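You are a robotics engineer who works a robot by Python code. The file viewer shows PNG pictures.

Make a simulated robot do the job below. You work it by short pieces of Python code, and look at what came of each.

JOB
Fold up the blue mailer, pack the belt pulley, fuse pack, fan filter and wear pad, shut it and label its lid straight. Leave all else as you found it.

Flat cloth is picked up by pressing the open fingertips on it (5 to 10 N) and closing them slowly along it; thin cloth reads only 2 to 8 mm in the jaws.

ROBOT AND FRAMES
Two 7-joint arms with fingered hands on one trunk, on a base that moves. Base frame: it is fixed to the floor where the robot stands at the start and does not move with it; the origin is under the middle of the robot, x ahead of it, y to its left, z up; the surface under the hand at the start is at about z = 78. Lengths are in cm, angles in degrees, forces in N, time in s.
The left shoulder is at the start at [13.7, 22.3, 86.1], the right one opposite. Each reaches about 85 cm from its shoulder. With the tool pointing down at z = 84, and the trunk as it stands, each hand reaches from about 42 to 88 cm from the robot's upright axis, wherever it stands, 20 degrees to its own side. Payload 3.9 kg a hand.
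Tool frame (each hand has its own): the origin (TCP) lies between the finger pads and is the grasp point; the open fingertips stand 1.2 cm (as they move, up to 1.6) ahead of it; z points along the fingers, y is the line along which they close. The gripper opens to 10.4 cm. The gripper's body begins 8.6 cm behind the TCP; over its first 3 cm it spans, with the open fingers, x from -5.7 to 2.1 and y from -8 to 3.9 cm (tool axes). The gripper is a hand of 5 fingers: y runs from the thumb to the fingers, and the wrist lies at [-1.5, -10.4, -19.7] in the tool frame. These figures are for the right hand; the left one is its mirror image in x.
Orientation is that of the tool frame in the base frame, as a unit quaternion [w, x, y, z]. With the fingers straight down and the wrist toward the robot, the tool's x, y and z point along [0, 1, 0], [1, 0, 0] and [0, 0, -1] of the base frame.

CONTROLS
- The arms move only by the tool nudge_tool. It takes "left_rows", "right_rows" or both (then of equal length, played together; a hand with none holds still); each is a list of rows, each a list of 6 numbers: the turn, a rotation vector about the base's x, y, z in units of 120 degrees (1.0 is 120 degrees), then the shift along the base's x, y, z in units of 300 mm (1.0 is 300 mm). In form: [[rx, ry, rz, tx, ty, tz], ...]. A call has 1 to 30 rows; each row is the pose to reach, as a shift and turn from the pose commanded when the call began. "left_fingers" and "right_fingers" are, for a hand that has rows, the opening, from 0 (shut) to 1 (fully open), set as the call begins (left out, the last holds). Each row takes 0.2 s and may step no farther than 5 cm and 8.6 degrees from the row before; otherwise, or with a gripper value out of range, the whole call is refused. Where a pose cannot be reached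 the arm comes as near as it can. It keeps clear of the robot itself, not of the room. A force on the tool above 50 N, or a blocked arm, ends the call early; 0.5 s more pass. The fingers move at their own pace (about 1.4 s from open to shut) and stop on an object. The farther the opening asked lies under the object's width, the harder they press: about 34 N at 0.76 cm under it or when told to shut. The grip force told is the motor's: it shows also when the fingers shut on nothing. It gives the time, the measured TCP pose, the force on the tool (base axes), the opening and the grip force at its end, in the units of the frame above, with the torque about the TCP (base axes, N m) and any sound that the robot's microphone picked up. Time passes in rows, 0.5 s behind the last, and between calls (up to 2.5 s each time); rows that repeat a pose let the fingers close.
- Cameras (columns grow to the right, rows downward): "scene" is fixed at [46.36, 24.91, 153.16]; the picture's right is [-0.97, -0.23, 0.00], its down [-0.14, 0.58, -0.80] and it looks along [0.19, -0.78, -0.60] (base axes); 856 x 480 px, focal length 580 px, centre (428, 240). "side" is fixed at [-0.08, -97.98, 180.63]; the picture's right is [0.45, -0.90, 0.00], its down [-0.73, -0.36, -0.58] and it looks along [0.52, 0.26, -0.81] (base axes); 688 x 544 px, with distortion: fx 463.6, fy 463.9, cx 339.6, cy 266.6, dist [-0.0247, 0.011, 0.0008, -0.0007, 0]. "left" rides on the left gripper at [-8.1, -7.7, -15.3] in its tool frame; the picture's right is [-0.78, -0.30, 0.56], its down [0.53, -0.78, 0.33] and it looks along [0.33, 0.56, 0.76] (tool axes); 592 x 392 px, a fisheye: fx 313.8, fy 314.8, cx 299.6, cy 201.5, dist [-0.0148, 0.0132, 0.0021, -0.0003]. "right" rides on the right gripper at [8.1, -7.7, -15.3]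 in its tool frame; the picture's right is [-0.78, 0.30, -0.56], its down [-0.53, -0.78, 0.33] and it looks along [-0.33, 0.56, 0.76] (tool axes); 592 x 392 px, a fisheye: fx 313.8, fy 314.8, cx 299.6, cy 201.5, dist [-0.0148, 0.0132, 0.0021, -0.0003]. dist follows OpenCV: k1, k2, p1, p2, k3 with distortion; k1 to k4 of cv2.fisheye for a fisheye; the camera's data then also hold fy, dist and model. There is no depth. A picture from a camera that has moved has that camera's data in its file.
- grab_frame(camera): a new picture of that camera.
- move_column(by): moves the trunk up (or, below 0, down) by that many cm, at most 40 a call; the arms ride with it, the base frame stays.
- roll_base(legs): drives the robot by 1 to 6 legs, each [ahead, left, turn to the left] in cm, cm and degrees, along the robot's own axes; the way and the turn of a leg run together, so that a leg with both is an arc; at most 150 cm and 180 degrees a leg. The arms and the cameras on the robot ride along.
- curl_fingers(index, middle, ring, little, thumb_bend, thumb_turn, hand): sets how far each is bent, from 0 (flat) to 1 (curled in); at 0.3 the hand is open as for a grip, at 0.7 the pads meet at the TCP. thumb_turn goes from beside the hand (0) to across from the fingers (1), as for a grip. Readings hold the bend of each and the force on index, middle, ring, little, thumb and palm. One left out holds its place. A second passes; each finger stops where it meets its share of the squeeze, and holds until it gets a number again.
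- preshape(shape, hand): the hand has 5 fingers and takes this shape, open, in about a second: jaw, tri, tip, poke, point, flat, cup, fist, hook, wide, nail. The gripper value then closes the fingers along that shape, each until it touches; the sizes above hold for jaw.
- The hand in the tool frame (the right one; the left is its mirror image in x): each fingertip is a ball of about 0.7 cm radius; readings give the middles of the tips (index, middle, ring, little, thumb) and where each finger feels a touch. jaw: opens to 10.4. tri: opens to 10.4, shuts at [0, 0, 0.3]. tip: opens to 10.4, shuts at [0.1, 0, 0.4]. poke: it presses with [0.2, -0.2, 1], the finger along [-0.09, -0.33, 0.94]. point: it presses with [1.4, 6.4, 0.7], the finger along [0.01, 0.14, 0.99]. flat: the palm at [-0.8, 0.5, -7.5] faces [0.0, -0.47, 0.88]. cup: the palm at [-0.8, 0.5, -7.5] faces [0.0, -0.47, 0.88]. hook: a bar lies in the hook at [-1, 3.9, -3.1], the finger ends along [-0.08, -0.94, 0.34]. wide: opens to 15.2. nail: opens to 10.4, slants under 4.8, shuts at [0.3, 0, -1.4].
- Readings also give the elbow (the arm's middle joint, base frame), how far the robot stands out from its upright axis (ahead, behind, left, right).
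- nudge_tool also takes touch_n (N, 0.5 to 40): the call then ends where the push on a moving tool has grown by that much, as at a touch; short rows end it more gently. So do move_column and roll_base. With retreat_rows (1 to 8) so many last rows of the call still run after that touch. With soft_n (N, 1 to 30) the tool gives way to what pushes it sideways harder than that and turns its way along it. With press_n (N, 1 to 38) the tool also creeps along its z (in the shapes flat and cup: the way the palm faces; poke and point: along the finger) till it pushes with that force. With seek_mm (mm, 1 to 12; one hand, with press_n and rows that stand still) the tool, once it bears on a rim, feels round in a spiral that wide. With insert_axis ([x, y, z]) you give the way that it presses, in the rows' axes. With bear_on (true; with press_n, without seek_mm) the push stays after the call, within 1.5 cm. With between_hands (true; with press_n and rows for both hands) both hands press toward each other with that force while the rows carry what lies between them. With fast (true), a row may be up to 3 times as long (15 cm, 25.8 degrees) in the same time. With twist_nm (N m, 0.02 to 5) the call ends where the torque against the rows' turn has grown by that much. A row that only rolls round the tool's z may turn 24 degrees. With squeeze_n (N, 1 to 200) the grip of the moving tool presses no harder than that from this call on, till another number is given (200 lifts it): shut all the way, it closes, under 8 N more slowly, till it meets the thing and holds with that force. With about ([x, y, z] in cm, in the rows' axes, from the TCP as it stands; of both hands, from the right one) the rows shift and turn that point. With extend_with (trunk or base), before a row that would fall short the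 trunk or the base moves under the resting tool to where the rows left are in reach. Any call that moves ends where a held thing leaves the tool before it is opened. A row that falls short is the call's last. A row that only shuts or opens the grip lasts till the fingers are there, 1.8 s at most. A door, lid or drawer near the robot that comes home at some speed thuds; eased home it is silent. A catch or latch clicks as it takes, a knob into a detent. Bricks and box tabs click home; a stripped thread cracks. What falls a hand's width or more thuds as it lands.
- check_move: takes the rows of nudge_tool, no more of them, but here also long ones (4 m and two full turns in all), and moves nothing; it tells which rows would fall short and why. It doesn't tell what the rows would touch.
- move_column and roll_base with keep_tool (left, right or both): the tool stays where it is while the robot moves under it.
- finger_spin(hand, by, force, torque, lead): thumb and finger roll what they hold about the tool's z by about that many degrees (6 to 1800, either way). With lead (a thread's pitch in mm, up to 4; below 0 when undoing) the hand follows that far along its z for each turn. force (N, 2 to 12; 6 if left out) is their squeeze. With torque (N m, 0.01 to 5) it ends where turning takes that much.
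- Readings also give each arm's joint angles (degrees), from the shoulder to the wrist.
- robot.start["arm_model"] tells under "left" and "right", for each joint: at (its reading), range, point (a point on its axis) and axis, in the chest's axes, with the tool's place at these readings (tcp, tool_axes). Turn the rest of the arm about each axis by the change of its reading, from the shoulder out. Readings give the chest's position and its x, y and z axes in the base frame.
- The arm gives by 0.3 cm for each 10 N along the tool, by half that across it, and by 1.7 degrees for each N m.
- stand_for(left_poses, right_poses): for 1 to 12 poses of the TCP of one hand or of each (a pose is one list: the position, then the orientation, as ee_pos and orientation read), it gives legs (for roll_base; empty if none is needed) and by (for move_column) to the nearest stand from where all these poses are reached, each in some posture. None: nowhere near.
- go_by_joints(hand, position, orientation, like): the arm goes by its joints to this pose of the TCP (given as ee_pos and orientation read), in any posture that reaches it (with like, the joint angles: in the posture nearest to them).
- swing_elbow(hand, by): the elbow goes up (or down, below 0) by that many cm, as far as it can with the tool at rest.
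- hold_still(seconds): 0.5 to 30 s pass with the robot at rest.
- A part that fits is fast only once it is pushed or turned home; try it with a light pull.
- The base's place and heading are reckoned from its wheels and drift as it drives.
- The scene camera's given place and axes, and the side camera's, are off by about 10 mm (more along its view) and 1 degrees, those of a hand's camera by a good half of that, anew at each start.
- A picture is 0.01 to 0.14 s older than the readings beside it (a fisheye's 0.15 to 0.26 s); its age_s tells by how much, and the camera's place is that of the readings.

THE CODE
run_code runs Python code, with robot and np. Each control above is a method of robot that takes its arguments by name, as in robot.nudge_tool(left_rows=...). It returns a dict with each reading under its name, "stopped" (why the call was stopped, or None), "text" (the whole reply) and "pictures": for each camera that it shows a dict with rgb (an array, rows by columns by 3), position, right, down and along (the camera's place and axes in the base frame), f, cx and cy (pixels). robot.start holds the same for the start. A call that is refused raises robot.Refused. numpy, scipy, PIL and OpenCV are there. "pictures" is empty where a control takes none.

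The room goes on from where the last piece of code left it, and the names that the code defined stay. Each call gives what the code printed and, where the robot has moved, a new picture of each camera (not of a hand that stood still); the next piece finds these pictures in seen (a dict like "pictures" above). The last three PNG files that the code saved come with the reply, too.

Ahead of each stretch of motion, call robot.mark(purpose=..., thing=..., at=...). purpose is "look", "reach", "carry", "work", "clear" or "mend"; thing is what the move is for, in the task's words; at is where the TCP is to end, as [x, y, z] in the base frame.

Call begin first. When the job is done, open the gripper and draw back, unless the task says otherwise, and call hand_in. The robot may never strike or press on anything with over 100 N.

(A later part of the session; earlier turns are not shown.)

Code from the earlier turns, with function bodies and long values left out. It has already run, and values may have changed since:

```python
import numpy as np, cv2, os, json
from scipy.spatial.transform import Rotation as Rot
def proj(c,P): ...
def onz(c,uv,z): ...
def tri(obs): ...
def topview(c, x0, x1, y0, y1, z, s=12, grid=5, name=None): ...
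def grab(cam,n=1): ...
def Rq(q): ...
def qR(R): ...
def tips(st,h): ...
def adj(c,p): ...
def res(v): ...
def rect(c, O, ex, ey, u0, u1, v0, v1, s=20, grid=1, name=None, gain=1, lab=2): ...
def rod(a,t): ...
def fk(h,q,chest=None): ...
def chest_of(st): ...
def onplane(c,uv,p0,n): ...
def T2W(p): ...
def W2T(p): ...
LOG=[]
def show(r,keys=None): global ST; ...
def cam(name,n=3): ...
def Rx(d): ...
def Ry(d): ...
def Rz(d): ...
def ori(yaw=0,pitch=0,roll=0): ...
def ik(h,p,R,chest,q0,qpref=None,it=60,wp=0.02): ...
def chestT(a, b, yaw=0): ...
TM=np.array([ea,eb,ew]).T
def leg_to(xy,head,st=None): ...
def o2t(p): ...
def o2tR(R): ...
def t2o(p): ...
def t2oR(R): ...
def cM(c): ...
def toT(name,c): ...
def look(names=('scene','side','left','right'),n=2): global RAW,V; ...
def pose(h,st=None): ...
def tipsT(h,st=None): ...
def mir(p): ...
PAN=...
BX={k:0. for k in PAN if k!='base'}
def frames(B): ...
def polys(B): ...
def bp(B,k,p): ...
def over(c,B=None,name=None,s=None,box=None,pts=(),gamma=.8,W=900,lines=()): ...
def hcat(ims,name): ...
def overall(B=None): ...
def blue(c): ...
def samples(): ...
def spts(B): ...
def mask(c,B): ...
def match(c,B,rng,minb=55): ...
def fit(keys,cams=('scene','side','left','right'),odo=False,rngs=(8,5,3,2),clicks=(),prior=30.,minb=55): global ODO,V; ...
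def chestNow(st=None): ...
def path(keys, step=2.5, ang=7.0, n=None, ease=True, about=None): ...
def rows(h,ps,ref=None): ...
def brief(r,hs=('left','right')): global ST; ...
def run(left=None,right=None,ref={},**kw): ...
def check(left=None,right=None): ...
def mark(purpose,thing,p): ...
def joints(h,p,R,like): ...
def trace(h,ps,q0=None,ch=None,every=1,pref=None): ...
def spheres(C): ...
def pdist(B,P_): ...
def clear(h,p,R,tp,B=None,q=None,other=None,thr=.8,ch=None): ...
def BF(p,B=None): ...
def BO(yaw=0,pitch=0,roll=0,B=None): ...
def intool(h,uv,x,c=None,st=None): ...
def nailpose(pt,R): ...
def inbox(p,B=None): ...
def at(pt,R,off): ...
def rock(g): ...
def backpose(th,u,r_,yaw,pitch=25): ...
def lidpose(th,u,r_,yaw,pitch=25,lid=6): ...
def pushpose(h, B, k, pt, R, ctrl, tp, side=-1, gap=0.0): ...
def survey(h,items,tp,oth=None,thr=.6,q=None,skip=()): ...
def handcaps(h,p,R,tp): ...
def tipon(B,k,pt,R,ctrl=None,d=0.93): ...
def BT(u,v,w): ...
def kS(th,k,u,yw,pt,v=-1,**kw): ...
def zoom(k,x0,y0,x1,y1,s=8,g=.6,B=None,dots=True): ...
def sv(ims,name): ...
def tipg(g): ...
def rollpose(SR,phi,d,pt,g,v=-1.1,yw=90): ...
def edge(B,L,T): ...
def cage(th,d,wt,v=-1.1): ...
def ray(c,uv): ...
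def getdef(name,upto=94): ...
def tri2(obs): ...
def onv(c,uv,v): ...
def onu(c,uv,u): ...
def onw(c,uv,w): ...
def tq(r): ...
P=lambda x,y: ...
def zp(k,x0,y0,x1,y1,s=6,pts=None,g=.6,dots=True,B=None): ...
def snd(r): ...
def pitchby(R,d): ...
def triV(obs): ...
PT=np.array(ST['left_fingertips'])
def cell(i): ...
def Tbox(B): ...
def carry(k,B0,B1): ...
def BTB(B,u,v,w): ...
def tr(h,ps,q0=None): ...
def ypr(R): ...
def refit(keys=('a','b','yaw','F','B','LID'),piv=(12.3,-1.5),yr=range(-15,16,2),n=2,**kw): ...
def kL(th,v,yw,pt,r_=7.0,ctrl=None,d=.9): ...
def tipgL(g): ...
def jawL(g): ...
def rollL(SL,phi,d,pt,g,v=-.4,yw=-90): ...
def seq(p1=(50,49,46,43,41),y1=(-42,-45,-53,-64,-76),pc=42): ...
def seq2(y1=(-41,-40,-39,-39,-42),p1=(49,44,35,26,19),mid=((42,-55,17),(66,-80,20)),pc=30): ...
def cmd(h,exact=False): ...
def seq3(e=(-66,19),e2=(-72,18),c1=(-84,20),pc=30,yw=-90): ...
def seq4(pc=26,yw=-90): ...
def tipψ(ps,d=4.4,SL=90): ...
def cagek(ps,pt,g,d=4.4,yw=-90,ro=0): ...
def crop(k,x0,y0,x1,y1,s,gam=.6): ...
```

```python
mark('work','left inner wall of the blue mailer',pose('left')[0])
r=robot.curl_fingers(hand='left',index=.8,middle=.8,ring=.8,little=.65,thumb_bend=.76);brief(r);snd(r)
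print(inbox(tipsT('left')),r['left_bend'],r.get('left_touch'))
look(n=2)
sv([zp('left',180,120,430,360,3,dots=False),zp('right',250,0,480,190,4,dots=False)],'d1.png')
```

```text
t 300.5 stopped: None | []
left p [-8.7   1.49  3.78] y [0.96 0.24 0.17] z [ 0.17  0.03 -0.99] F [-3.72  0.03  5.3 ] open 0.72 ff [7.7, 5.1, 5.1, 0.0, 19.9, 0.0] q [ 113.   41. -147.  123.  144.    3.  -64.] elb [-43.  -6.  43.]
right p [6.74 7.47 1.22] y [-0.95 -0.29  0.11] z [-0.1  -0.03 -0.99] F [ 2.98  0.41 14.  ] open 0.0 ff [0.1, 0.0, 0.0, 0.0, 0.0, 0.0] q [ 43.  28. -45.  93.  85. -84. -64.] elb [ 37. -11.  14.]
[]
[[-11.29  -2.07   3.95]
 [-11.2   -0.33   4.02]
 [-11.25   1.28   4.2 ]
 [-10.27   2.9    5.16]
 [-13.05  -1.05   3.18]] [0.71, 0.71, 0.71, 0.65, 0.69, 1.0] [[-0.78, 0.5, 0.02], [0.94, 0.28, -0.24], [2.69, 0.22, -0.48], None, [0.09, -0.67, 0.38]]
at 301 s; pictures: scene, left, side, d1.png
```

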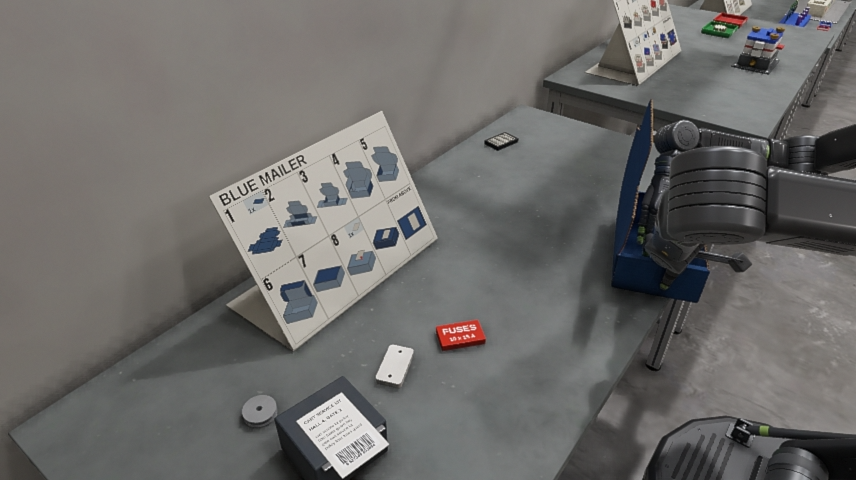

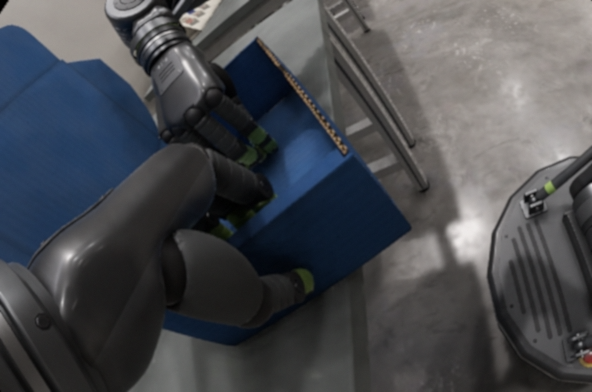

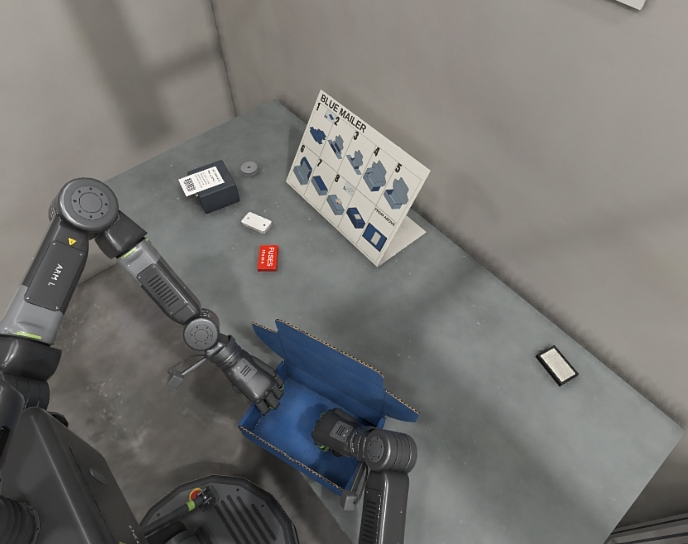

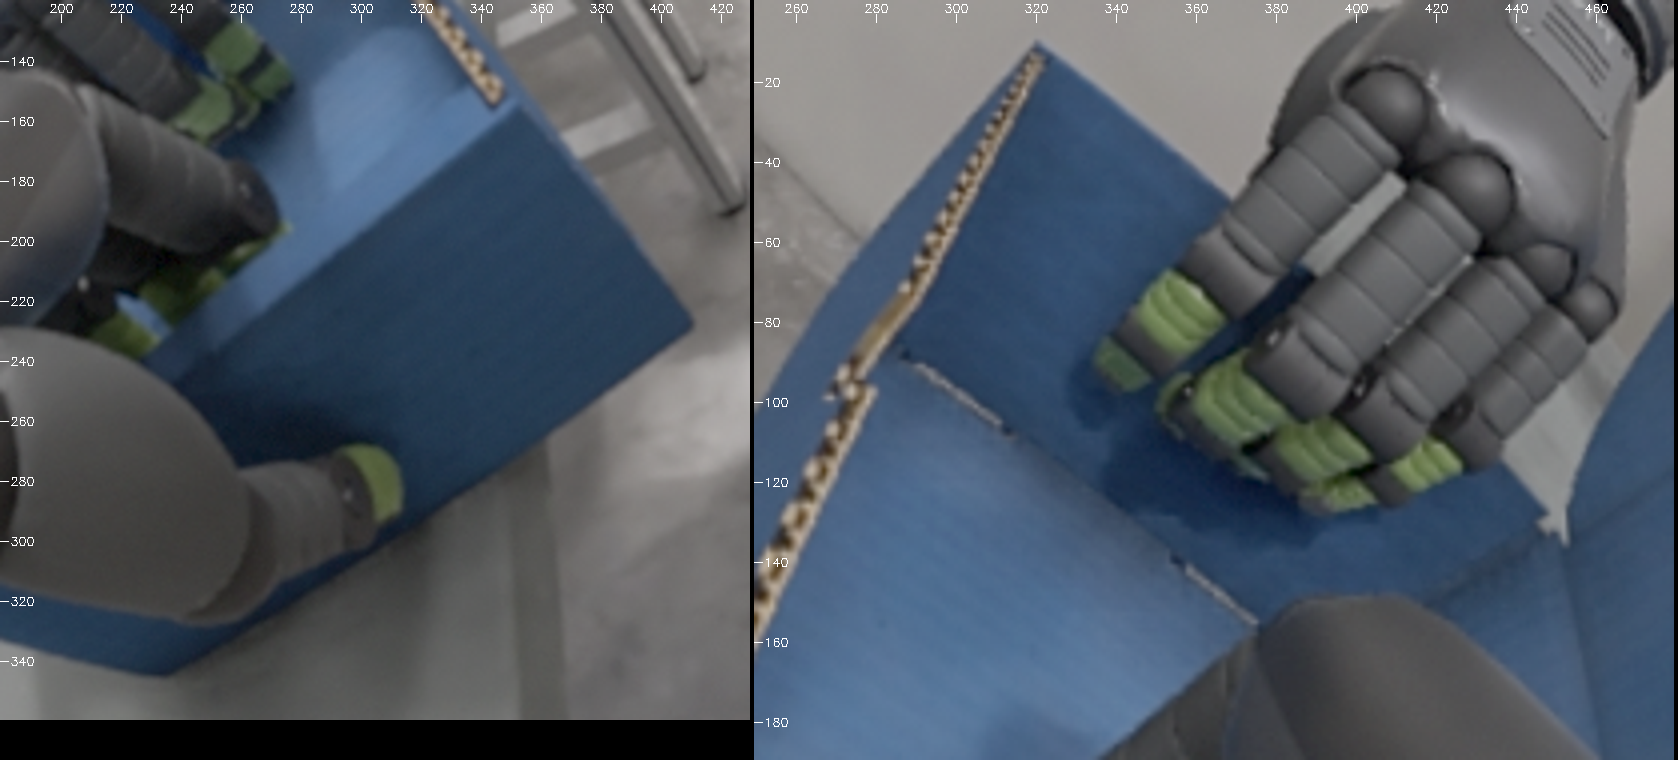

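```python
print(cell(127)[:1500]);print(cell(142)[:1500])
import inspect
print(getdef('BTB'))
def Rq(q): return Rot.from_quat([q[1],q[2],q[3],q[0]]).as_matrix()
for i in (87,90):
    r=LOG[i]
    for h in('left','right'): print(i,h,o2t(r[h+'_ee_pos']).round(2),np.round(ypr(o2tR(Rq(r[h+'_orientation']))),1),r[h+'_joint angles'])
BX.update(TL=68,IL=112)
fit(['a','b','yaw','B','LID'])
for k in('LID','DL','TK','F'): print(k,PAN[k])
cl=cmd('left');cr=cmd('right');print(cl[0],ypr(cl[1]),cr[0],ypr(cr[1]))
for (a,b,yw) in[(0,14,0),(-4,15,0),(-4,15,-5),(2,14,0),(-8,16,0)]:
    B1=dict(BX,a=a,b=b,yaw=yw)
    pl=path([cl,carry(cl,BX,B1)]);pr=path([cr,carry(cr,BX,B1)])
    e,Q=tr('left',pl);e2,Q2=tr('right',pr);print(a,b,yw,round(e,2),np.round(Q[-1]),round(e2,2),np.round(Q2[-1]))
    print(robot.check_move(left_rows=rows('left',pl,cl))['text'][:400])
```

```text
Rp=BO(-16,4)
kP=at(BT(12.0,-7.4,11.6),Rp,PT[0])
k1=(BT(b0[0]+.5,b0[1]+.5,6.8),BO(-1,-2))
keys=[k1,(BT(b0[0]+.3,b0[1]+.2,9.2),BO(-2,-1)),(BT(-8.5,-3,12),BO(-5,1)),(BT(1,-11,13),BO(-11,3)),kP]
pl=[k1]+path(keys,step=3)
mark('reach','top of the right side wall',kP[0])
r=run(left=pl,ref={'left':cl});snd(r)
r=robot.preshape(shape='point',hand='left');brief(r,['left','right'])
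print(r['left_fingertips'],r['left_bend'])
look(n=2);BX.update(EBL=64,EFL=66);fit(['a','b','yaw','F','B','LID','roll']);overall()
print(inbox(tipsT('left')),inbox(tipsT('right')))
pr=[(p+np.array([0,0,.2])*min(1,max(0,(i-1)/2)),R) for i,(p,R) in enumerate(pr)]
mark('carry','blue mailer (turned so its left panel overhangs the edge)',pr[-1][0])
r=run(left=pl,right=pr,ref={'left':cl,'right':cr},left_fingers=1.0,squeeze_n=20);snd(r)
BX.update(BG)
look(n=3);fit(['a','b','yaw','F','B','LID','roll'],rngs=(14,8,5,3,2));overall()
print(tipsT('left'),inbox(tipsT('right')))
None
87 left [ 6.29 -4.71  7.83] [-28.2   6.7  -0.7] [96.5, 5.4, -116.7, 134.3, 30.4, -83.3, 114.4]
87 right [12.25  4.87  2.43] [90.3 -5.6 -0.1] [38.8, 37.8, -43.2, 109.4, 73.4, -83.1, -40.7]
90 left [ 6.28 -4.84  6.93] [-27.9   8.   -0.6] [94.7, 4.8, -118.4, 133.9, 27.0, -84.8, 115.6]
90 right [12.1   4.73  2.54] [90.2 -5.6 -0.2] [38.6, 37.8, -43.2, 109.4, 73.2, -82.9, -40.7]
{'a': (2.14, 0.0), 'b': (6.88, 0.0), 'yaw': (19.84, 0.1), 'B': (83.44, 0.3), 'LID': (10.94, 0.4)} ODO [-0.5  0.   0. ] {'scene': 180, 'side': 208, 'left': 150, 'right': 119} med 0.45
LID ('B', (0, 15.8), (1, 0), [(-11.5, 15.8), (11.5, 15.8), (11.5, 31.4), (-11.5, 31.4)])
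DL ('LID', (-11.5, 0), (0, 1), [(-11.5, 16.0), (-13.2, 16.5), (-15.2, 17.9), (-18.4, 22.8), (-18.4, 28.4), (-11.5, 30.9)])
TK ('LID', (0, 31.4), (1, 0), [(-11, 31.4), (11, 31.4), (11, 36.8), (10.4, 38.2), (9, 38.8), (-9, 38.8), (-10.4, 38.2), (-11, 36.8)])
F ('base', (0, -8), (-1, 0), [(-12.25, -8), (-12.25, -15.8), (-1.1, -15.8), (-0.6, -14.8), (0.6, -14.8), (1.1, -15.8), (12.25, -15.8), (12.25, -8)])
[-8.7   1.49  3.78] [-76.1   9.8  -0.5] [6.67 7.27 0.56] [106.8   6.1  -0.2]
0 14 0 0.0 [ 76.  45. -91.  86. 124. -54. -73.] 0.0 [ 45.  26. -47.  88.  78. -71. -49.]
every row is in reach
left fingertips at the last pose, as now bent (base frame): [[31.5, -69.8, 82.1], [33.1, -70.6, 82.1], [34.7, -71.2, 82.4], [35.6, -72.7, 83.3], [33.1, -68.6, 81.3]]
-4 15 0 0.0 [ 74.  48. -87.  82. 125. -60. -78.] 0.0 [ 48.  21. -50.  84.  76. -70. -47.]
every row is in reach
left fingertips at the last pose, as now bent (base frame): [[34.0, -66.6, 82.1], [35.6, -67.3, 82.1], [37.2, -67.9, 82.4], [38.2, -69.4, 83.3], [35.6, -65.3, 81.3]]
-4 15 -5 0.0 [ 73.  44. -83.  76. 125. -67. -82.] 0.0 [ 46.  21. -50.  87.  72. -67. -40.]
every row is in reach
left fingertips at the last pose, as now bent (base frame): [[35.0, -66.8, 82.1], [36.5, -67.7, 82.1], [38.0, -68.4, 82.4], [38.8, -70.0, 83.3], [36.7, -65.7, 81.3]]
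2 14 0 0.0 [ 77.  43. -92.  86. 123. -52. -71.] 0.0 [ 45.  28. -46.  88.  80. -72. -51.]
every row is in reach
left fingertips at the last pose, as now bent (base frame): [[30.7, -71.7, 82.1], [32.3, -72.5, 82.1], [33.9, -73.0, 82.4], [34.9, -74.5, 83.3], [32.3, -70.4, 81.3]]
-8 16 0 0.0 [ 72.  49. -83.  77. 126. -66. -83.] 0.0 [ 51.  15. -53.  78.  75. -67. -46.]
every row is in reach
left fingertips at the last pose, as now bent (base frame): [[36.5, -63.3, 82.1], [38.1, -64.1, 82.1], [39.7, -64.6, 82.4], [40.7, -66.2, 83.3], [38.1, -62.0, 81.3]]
at 301 s; pictures: scene, side
```

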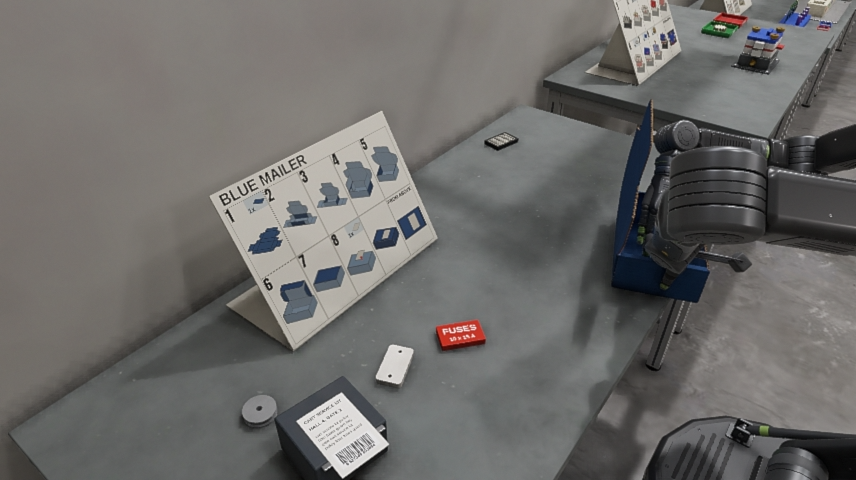

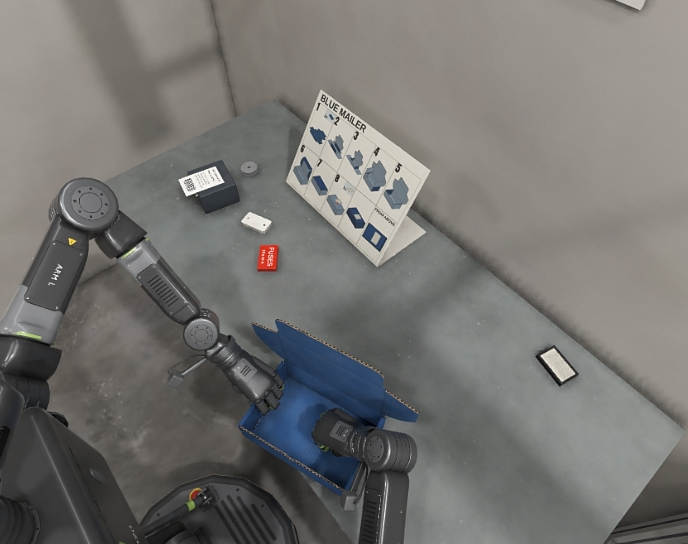

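```python
seenz=set()
for r in [robot.start]+LOG:
    c=tuple(np.round(r['chest position'],0)) if 'chest position' in r else None
    if c and round(c[2]/3) not in seenz:
        seenz.add(round(c[2]/3));x,y,hd=r['robot x, y, heading'];d=Rz(-hd)@(np.array(r['chest position'])-[x,y,0]);print(d.round(1),np.round(r['chest axes'],2).tolist(),r['trunk travel left (down, up)'],r['stands out'])
print(getdef('chestT'));print(getdef('ik'));print(getdef('leg_to'))
def sf(**kw):
    a={k+'_poses':[[float(x) for x in t2o(p)]+list(qR(t2oR(R))) for p,R in v] for k,v in kw.items()}
    r=robot.stand_for(**a);return r
print(sf(right=[(np.array([27.3,60.3,1.]),ori(0,3))]))
print(sf(right=[(np.array([27.3,60.3,1.]),ori(45,0,0))]))
sv([zp('side',0,150,340,544,3,dots=False),zp('left',440,80,592,392,3,dots=False)],'d1.png')
sv([zp('right',0,0,592,392,2,dots=False)],'d2.png')
```

```text
[10.4  0.  87.8] [[0.89, 0.0, -0.46], [0.0, 1.0, 0.0], [0.46, -0.0, 0.89]] [-2.5, 36.6] [54.3, 46.2, 34.8, 57.4]
[ -1.3   0.1 115.1] [[1.0, 0.0, -0.06], [0.0, 1.0, 0.0], [0.06, -0.0, 1.0]] [-26.5, 12.6] [54.3, 38.6, 33.3, 59.6]
[ -1.4  -0.3 115.5] [[0.91, -0.4, -0.06], [0.4, 0.91, 0.0], [0.05, -0.02, 1.0]] [-26.5, 12.6] [48.0, 38.4, 35.3, 49.7]
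(11, 'def chestT(a,b,yaw=0):  # chest in the table frame for a robot axis at (a,b)\n    Rb=Rz(90+yaw);return (np.array([a,b,-ZT])+Rb@np.array([-1.27,0.08,115.13]),Rb@Ry(3.35))')
(11, "def ik(h,p,R,chest,q0,qpref=None,it=60,wp=0.02):\n    q=np.array(q0,float);rng=MOD[h]['rng'];mid=rng.mean(1);half=(rng[:,1]-rng[:,0])/2\n    for k in range(it):\n        P_,R_,pts,axs=fk(h,q,chest)\n        e=np.r_[p-P_,20*Rot.from_matrix(R@R_.T).as_rotvec()]\n        J=np.r_[np.cross(axs,P_-pts).T,20*axs.T]\n        Ji=J.T@np.linalg.inv(J@J.T+(1.0 if k<it-10 else .05)*np.eye(6))\n        dq=np.degrees(Ji@e)\n        g=-((q-mid)/half)**7*6\n        if qpref is not None: g=g+(np.array(qpref)-q)*wp*5\n        if k<it-5: dq+=(np.eye(7)-Ji@J)@g\n        m=np.abs(dq).max()\n        if m>15: dq*=15/m\n        q=np.clip(q+dq,rng[:,0]+1,rng[:,1]-1)\n    P_,R_,pts,axs=fk(h,q,chest)\n    return q,np.linalg.norm(p-P_),np.degrees(Rot.from_matrix(R@R_.T).magnitude()),pts")
(12, "def leg_to(xy,head,st=None):\n    x,y,h=(st or ST)['robot x, y, heading'];th=np.radians(head-h)\n    d=Rz(-h-np.degrees(th)/2)[:2,:2]@(np.array(xy[:2])-[x,y])/np.sinc(th/2/np.pi)\n    return [float(d[0]),float(d[1]),float(np.degrees(th))]")
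{'stopped': None, 'text': 'legs: [[22.5, -15.0, 0.0], [0.0, 0.0, 15.0]]\nby: -10.0', 'legs': [[22.5, -15.0, 0.0], [0.0, 0.0, 15.0]], 'by': -10.0, 'pictures': {}}
{'stopped': None, 'text': 'legs: [[22.5, -15.0, 0.0], [0.0, 0.0, 30.0]]\nby: -10.0', 'legs': [[22.5, -15.0, 0.0], [0.0, 0.0, 30.0]], 'by': -10.0, 'pictures': {}}
at 301 s; pictures: scene, side, d1.png, d2.png
```

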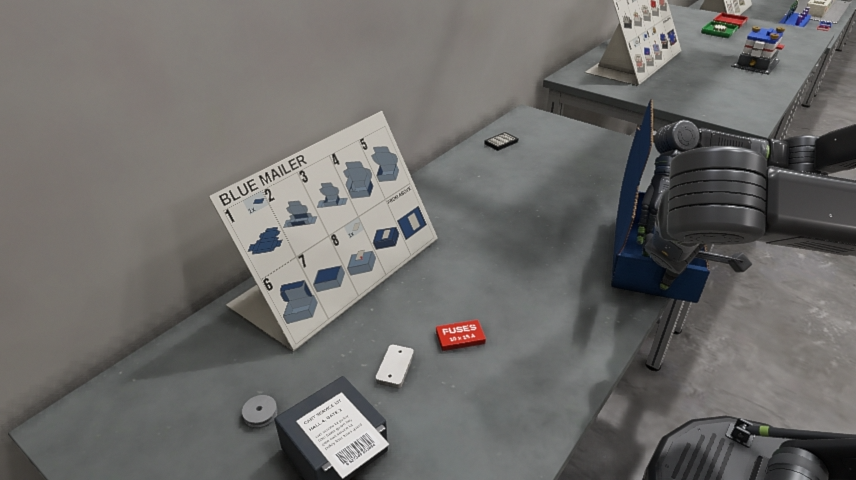

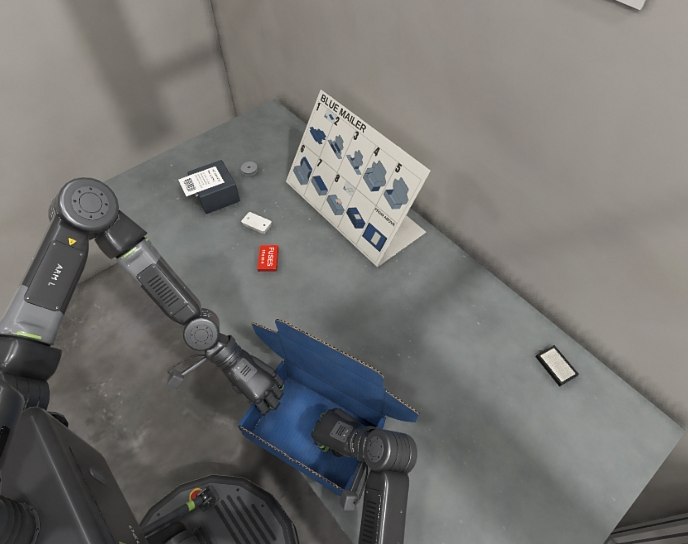

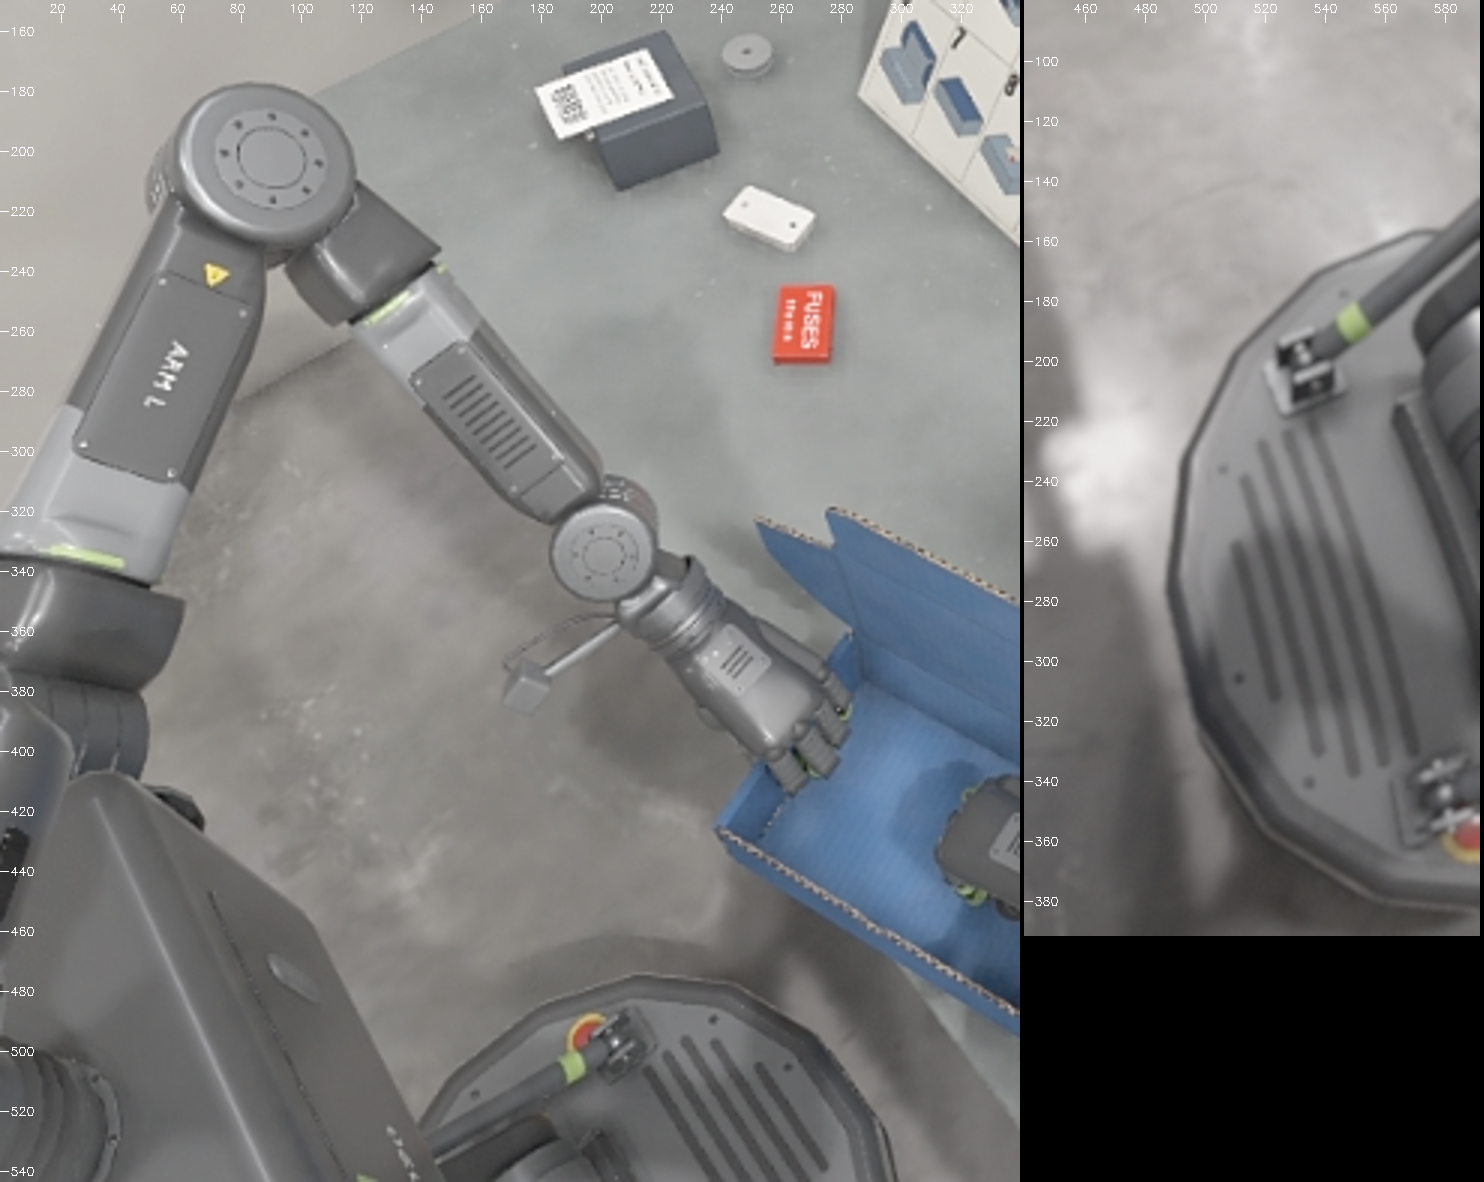

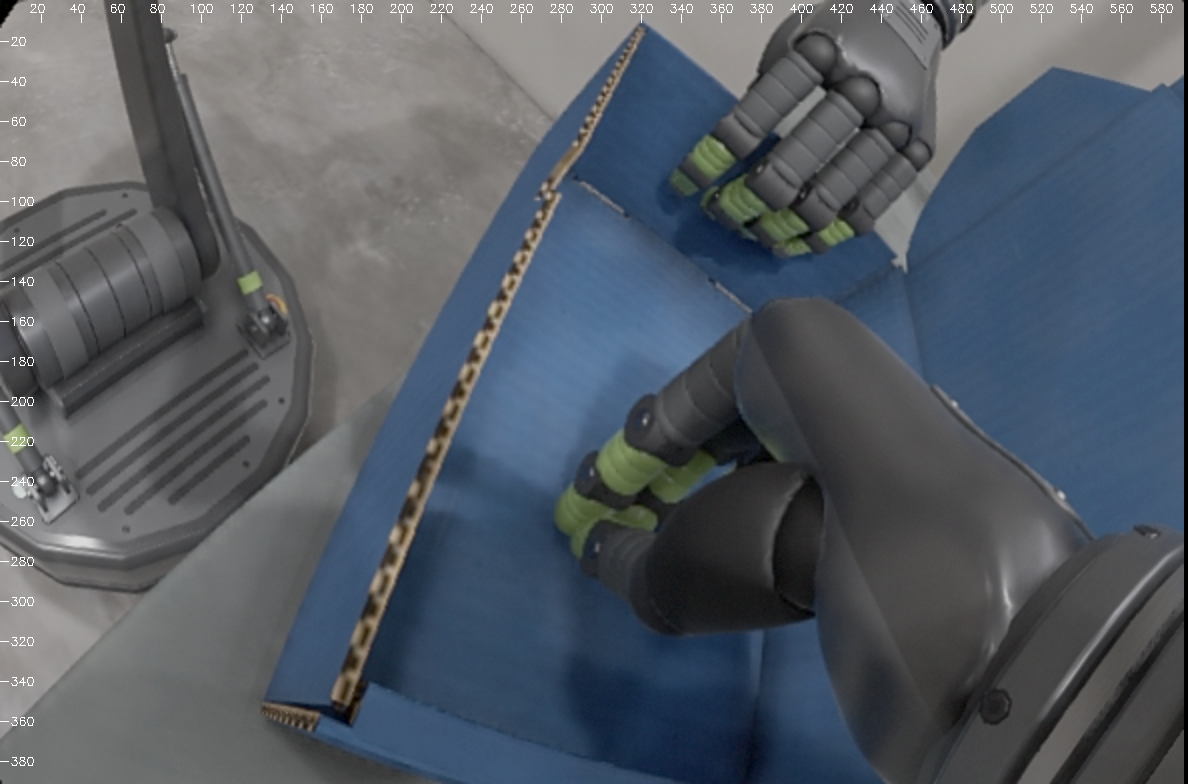

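```python
print(sf(right=[(np.array([27.3,60.3,1.]),ori(0,3))],left=[(np.array([-74.7,41.85,1.]),ori(35,3))])['text'])
print(sf(right=[(np.array([20,69.,1.]),ori(0,0))])['text'])
print(sf(right=[(np.array([0,69.,1.]),ori(0,0))])['text'])
B1=dict(BX,a=-11,b=19.5,yaw=0)
PTR=PT*[-1,1,1];print(PTR)
cl=cmd('left');cr=cmd('right')
kl=carry((cl[0]+[0,0,.1],cl[1]),BX,B1);kr=carry((cr[0]+[0,0,.4],cr[1]),BX,B1)
pl=path([cl,kl],step=2.5,ang=4);pr=path([cr,kr],n=len(pl));print(len(pl))
e,QL=tr('left',pl);e2,QR=tr('right',pr);print(e,np.round(QL[-1]),e2,np.round(QR[-1]))
Rp=BO(18,6,0,B1);kP=at(BTB(B1,-12.0,-7.0,11.3),Rp,PTR[0])
keys=[kr,(kr[0]+[0,-.3,5.5],BO(85,5,0,B1)),(BTB(B1,2.5,-4,12),BO(70,5,0,B1)),(BTB(B1,-3,-10,12.5),BO(42,6,0,B1)),kP]
pr2=path(keys,step=3.5,ang=8);print(len(pr2))
SH=np.array(ST['right_fingertips']);LTn=np.array(ST['left_fingertips'])
oth=handcaps('left',*kl,LTn)
survey('right',[(i,k,B1) for i,k in enumerate(pr2)],SH,oth,q=QR[-1],thr=1.2)
survey('right',[('p',at(BTB(B1,-12.0,-6.3,w),Rp,PTR[0]),B1) for w in(11.3,9,8)],PTR,oth,q=QR[-1],thr=1.2)
print(robot.check_move(left_rows=rows('left',pl+[pl[-1]]*len(pr2),cl),right_rows=rows('right',pr+pr2,cr))['text'][:300])
```

```text
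legs: [[22.5, 22.5, 0.0], [0.0, 0.0, 30.0]]
by: -10.0
legs: [[22.5, -15.0, 0.0], [0.0, 0.0, 60.0]]
by: 0.0
legs: [[22.5, 22.5, 0.0], [0.0, 0.0, 30.0]]
by: -10.0
[[ 1.43  6.6  -0.25]
 [-0.99 -0.71 -5.55]
 [-2.54 -0.99 -5.82]
 [-3.61 -0.93 -6.1 ]
 [ 1.81  3.32 -2.72]]
10
3.275741208225829e-14 [ 70.  45. -76.  64. 124. -75. -88.] 5.75572210710983e-14 [ 57.   8. -55.  65.  77. -66. -50.]
11
0 [ 59.   9. -56.  67.  78. -66. -47.] 0.0 elb [26. -4. 19.] wr [ 6. 19. 21.] {}
1 [ 62.  10. -57.  72.  78. -68. -40.] 0.0 elb [27. -3. 20.] wr [ 6. 19. 25.] {}
2 [ 64.  13. -59.  81.  73. -67. -24.] 0.0 elb [28. -3. 21.] wr [ 5. 16. 29.] {}
3 [ 65.  14. -61.  89.  66. -67.  -8.] 0.0 elb [28. -2. 22.] wr [ 3. 13. 31.] {}
4 [ 65.  13. -64.  95.  57. -67.   8.] 0.0 elb [28. -2. 22.] wr [ 2.  9. 31.] {}
5 [ 65.  12. -67. 100.  48. -70.  24.] 0.0 elb [27. -2. 22.] wr [-1.  6. 31.] {}
6 [ 66.   9. -70. 103.  39. -75.  38.] 0.0 elb [25. -2. 22.] wr [-3.  3. 31.] {}
7 [ 67.   5. -74. 103.  33. -80.  50.] 0.0 elb [23. -1. 22.] wr [-6.  0. 31.] {}
8 [ 69.  -0. -78. 102.  29. -86.  62.] 0.0 elb [20. -1. 23.] wr [-9. -2. 30.] {}
9 [ 71.  -5. -83.  98.  27. -90.  73.] 0.0 elb [17. -1. 24.] wr [-13.  -4.  29.] {}
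10 [ 74.  -8. -86.  95.  28. -91.  80.] 0.0 elb [16. -1. 25.] wr [-14.  -5.  29.] {}
p [ 53. -13. -68.  94.   7. -97.  57.] 0.0 elb [13. -7. 16.] wr [-14.  -4.  29.] {'f0/other': 0.4}
p [ 55. -11. -74.  93.  10. -93.  63.] 0.0 elb [14. -6. 17.] wr [-14.  -4.  27.] {'f0/F': 0.9, 'f0/EFL': 0.6, 'f0/SL': 0.4, 'f0/TL': -0.0, 'f0/IL': -0.0, 'f0/other': 1.0}
p [ 58.  -9. -77.  92.  13. -92.  66.] 0.0 elb [15. -5. 18.] wr [-14.  -4.  26.] {'f0/F': 0.5, 'f0/EFL': -0.3, 'f0/SL': -0.2, 'f0/TL': -0.5, 'f0/IL': -0.7}
every row is in reach
left fingertips at the last pose, as now bent (base frame): [[40.9, -61.9, 82.2], [42.5, -62.7, 82.2], [44.1, -63.3, 82.5], [45.1, -64.8, 83.4], [42.5, -60.7, 81.4]]
right fingertips at the last pose, as now bent (base frame): [[30.6, -59.5, 88.2], [30.3, -61.2, 88.2], [30.2, -
at 301 s; pictures: scene, side
```

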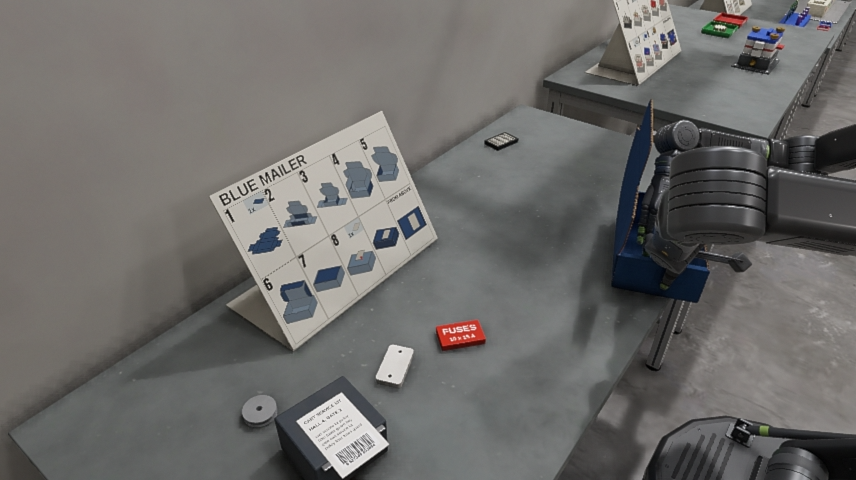

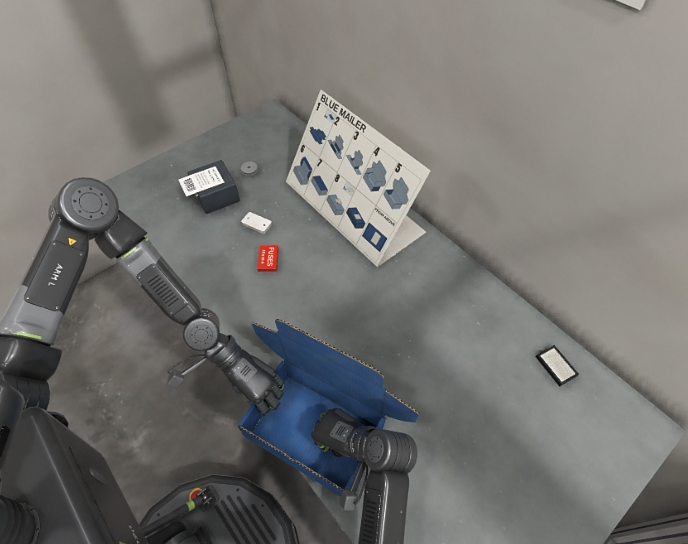

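```python
kP=at(BTB(B1,-12.0,-7.6,11.4),Rp,PTR[0]);keys[-1]=kP
pr2=path(keys,step=3.5,ang=8)
mark('carry','blue mailer (slid back onto the table)',kl[0])
r=run(left=pl,right=pr,ref={'left':cl,'right':cr});snd(r)
BX.update(a=B1['a'],b=B1['b'],yaw=0)
look(n=2);fit(['a','b','yaw','B','LID'],rngs=(10,6,3,2));overall()
print(inbox(tipsT('left')),inbox(tipsT('right')))
```

```text
t 303.1 stopped: None | ["left joints allow a turn about the tool's z of: [90.0, -60.0]", "right joints allow a turn about the tool's z of: [120.0, -40.0]"]
left p [-23.02  18.21   3.88] y [ 0.98 -0.1   0.17] z [ 0.17 -0.02 -0.98] F [ 2.25 -0.67  1.7 ] open 0.7 ff [7.6, 5.4, 5.6, 0.0, 15.8, 0.2] q [  84.   46. -102.   65.  142.  -67.  -96.] elb [-45.  -6.  32.]
right p [-6.71 18.4   1.26] y [-0.99  0.05  0.11] z [-0.11  0.   -0.99] F [ 0.26 -0.87  6.8 ] open 0.0 ff [0.0, 0.0, 0.1, 0.0, 0.1, 0.0] q [ 54.   6. -48.  66.  71. -70. -50.] elb [24. -5. 16.]
[]
{'a': (-10.86, 0.0), 'b': (19.24, 0.0), 'yaw': (-0.81, 0.1), 'B': (84.26, 0.4), 'LID': (10.48, 0.6)} ODO [-0.5  0.   0. ] {'scene': 143, 'side': 204, 'left': 121, 'right': 106} med 0.26
[[-11.36  -1.94   4.06]
 [-11.31  -0.2    4.13]
 [-11.39   1.41   4.31]
 [-10.43   3.05   5.28]
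 [-13.19  -1.13   3.3 ]] [[ 3.82 -1.48  0.92]
 [ 4.01  0.24  0.98]
 [ 3.98  1.98  1.28]
 [ 0.33  3.73  2.91]
 [ 4.34 -0.69  1.12]]
at 303 s; pictures: scene, right, left, side, a.png, b.png
```

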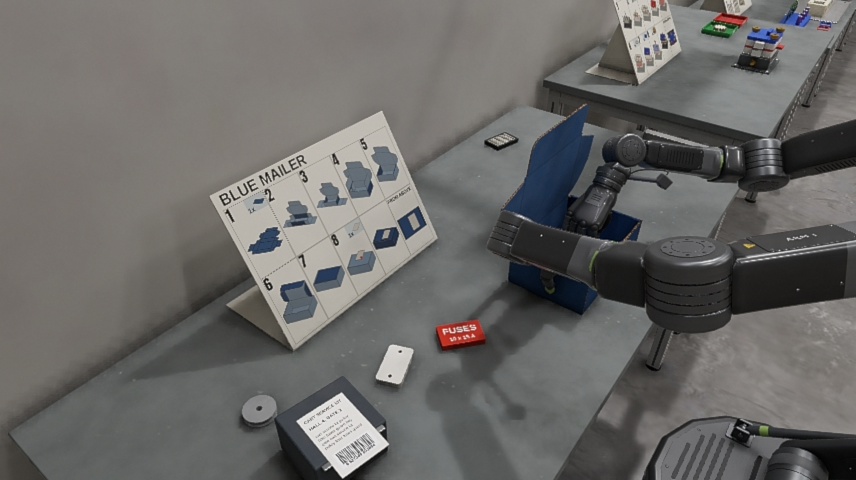

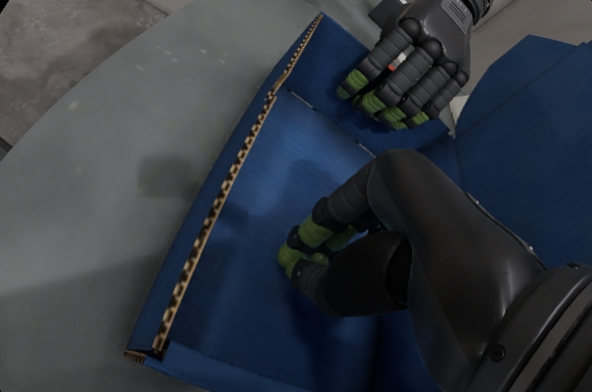

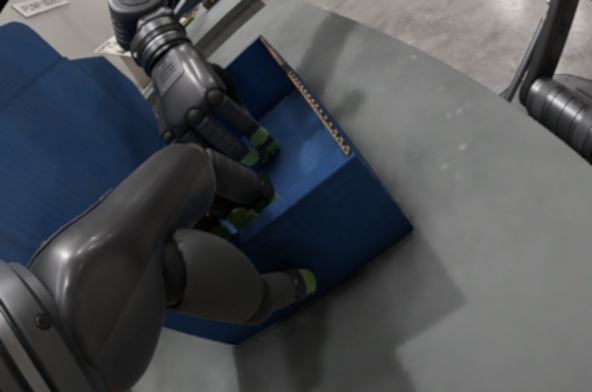

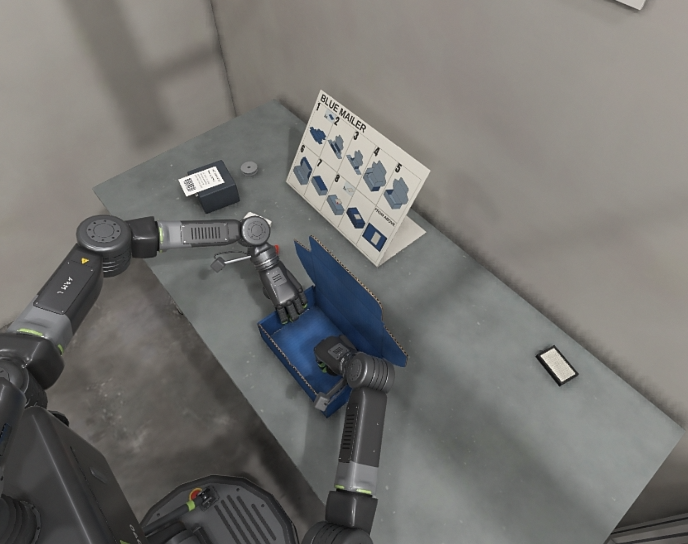

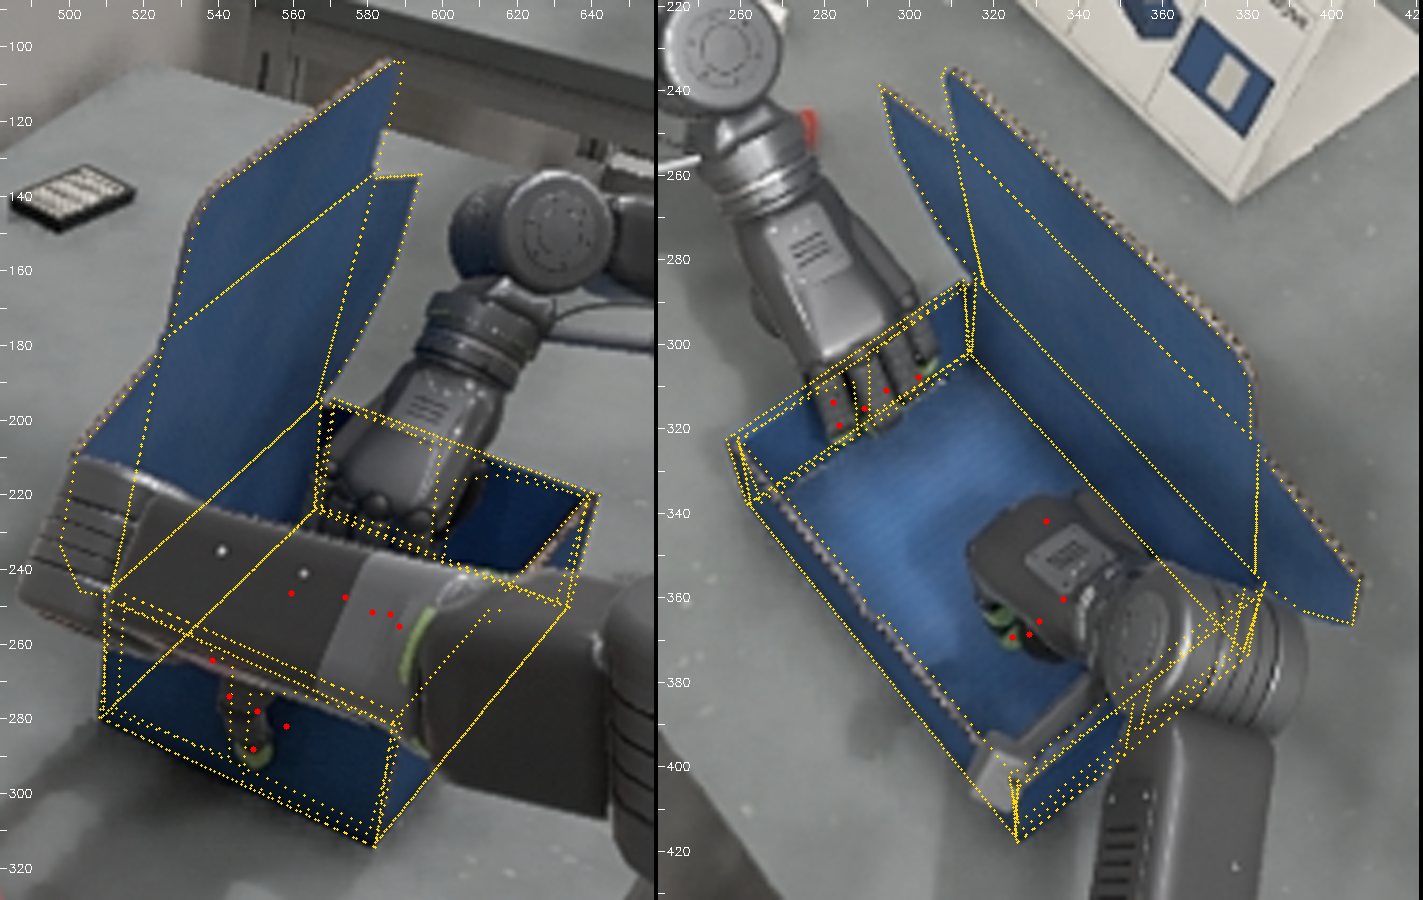

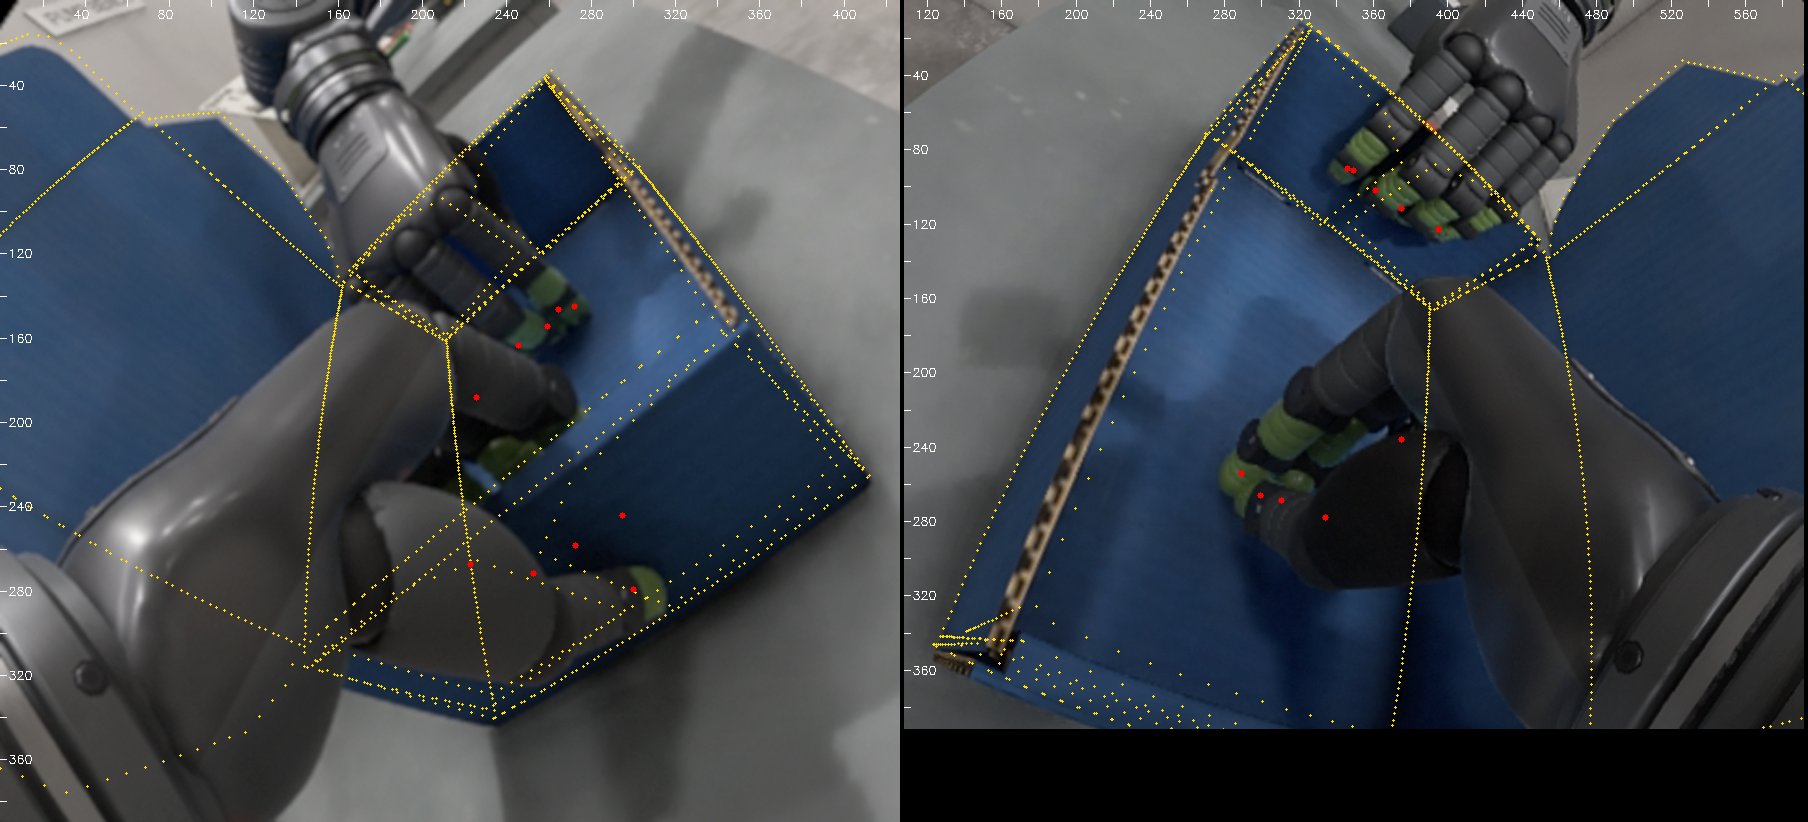

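```python
cr=cmd('right');BX['F']=91
Rp=BO(18,6);kP=at(BT(-12.0,-7.5,11.4),Rp,PTR[0])
keys=[cr,(cr[0]+[0,-.3,5.5],BO(85,5)),(BT(2.5,-4,12),BO(70,5)),(BT(-3,-10,12.5),BO(42,6)),kP]
pr2=path(keys,step=3.5,ang=8)
print(robot.check_move(right_rows=rows('right',pr2,cr))['text'][:100])
mark('reach','top of the left side wall',kP[0])
r=run(right=pr2,ref={'right':cr});snd(r)
r=robot.preshape(shape='point',hand='right');brief(r)
print(r['right_fingertips'],r['right_bend'])
look(n=2);fit(['a','b','yaw','B','LID']);overall()
print(inbox(tipsT('left')),inbox(tipsT('right')))
```

```text
every row is in reach
right fingertips at the last pose, as now bent (base frame): [[30.0, -59.2, 88
t 305.8 stopped: None | ["right joints allow a turn about the tool's z of: [20.0, -150.0]"]
right p [-19.65   6.22  10.52] y [-0.29  0.95  0.1 ] z [-0.03  0.1  -0.99] F [-0.6  -0.37  0.3 ] open 0.0 ff [0.0, 0.0, 0.0, 0.0, 0.0, 0.1] q [ 57. -12. -73.  96.  11. -99.  64.] elb [14. -5. 18.]
[]
t 307.4 stopped: None | []
left p [-23.03  18.16   3.84] y [ 0.98 -0.1   0.18] z [ 0.17 -0.03 -0.98] F [-0.6  -0.37  2.  ] open 0.73 ff [8.1, 2.9, 1.9, 0.1, 13.5, 0.0] q [  84.   46. -102.   65.  142.  -67.  -95.] elb [-44.  -7.  32.]
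right p [-19.64   6.24  10.49] y [-0.29  0.95  0.1 ] z [-0.03  0.1  -0.99] F [ 1.17 -0.69  0.7 ] open 0.0 ff [0.0, 0.1, 0.1, 0.1, 0.0, 0.0] q [ 57. -12. -73.  96.  11. -99.  64.] elb [14. -5. 17.]
[[1.33, 6.49, -0.13], [-0.98, -0.83, -5.48], [-2.49, -1.15, -5.61], [-3.79, -0.99, -6.15], [1.84, 3.35, -2.84]] [0.27, 0.98, 0.96, 0.96, 1.0, 0.57]
{'a': (-11.53, 0.0), 'b': (20.55, 0.0), 'yaw': (5.35, 0.1), 'B': (86.74, 0.6), 'LID': (5.72, 0.8)} ODO [-0.5  0.   0. ] {'scene': 98, 'side': 226, 'left': 36, 'right': 14} med 0.5
[[-11.09  -2.14   3.99]
 [-11.    -0.3    4.23]
 [-10.96   1.3    4.47]
 [ -9.52   2.75   5.23]
 [-12.81  -1.2    3.09]] [[-12.02  -7.45  11.29]
 [ -8.17 -14.65  15.86]
 [ -6.62 -14.67  15.95]
 [ -5.37 -14.3   16.51]
 [-11.83 -10.89  13.66]]
at 307 s; pictures: scene, right, side, a.png, b.png
```

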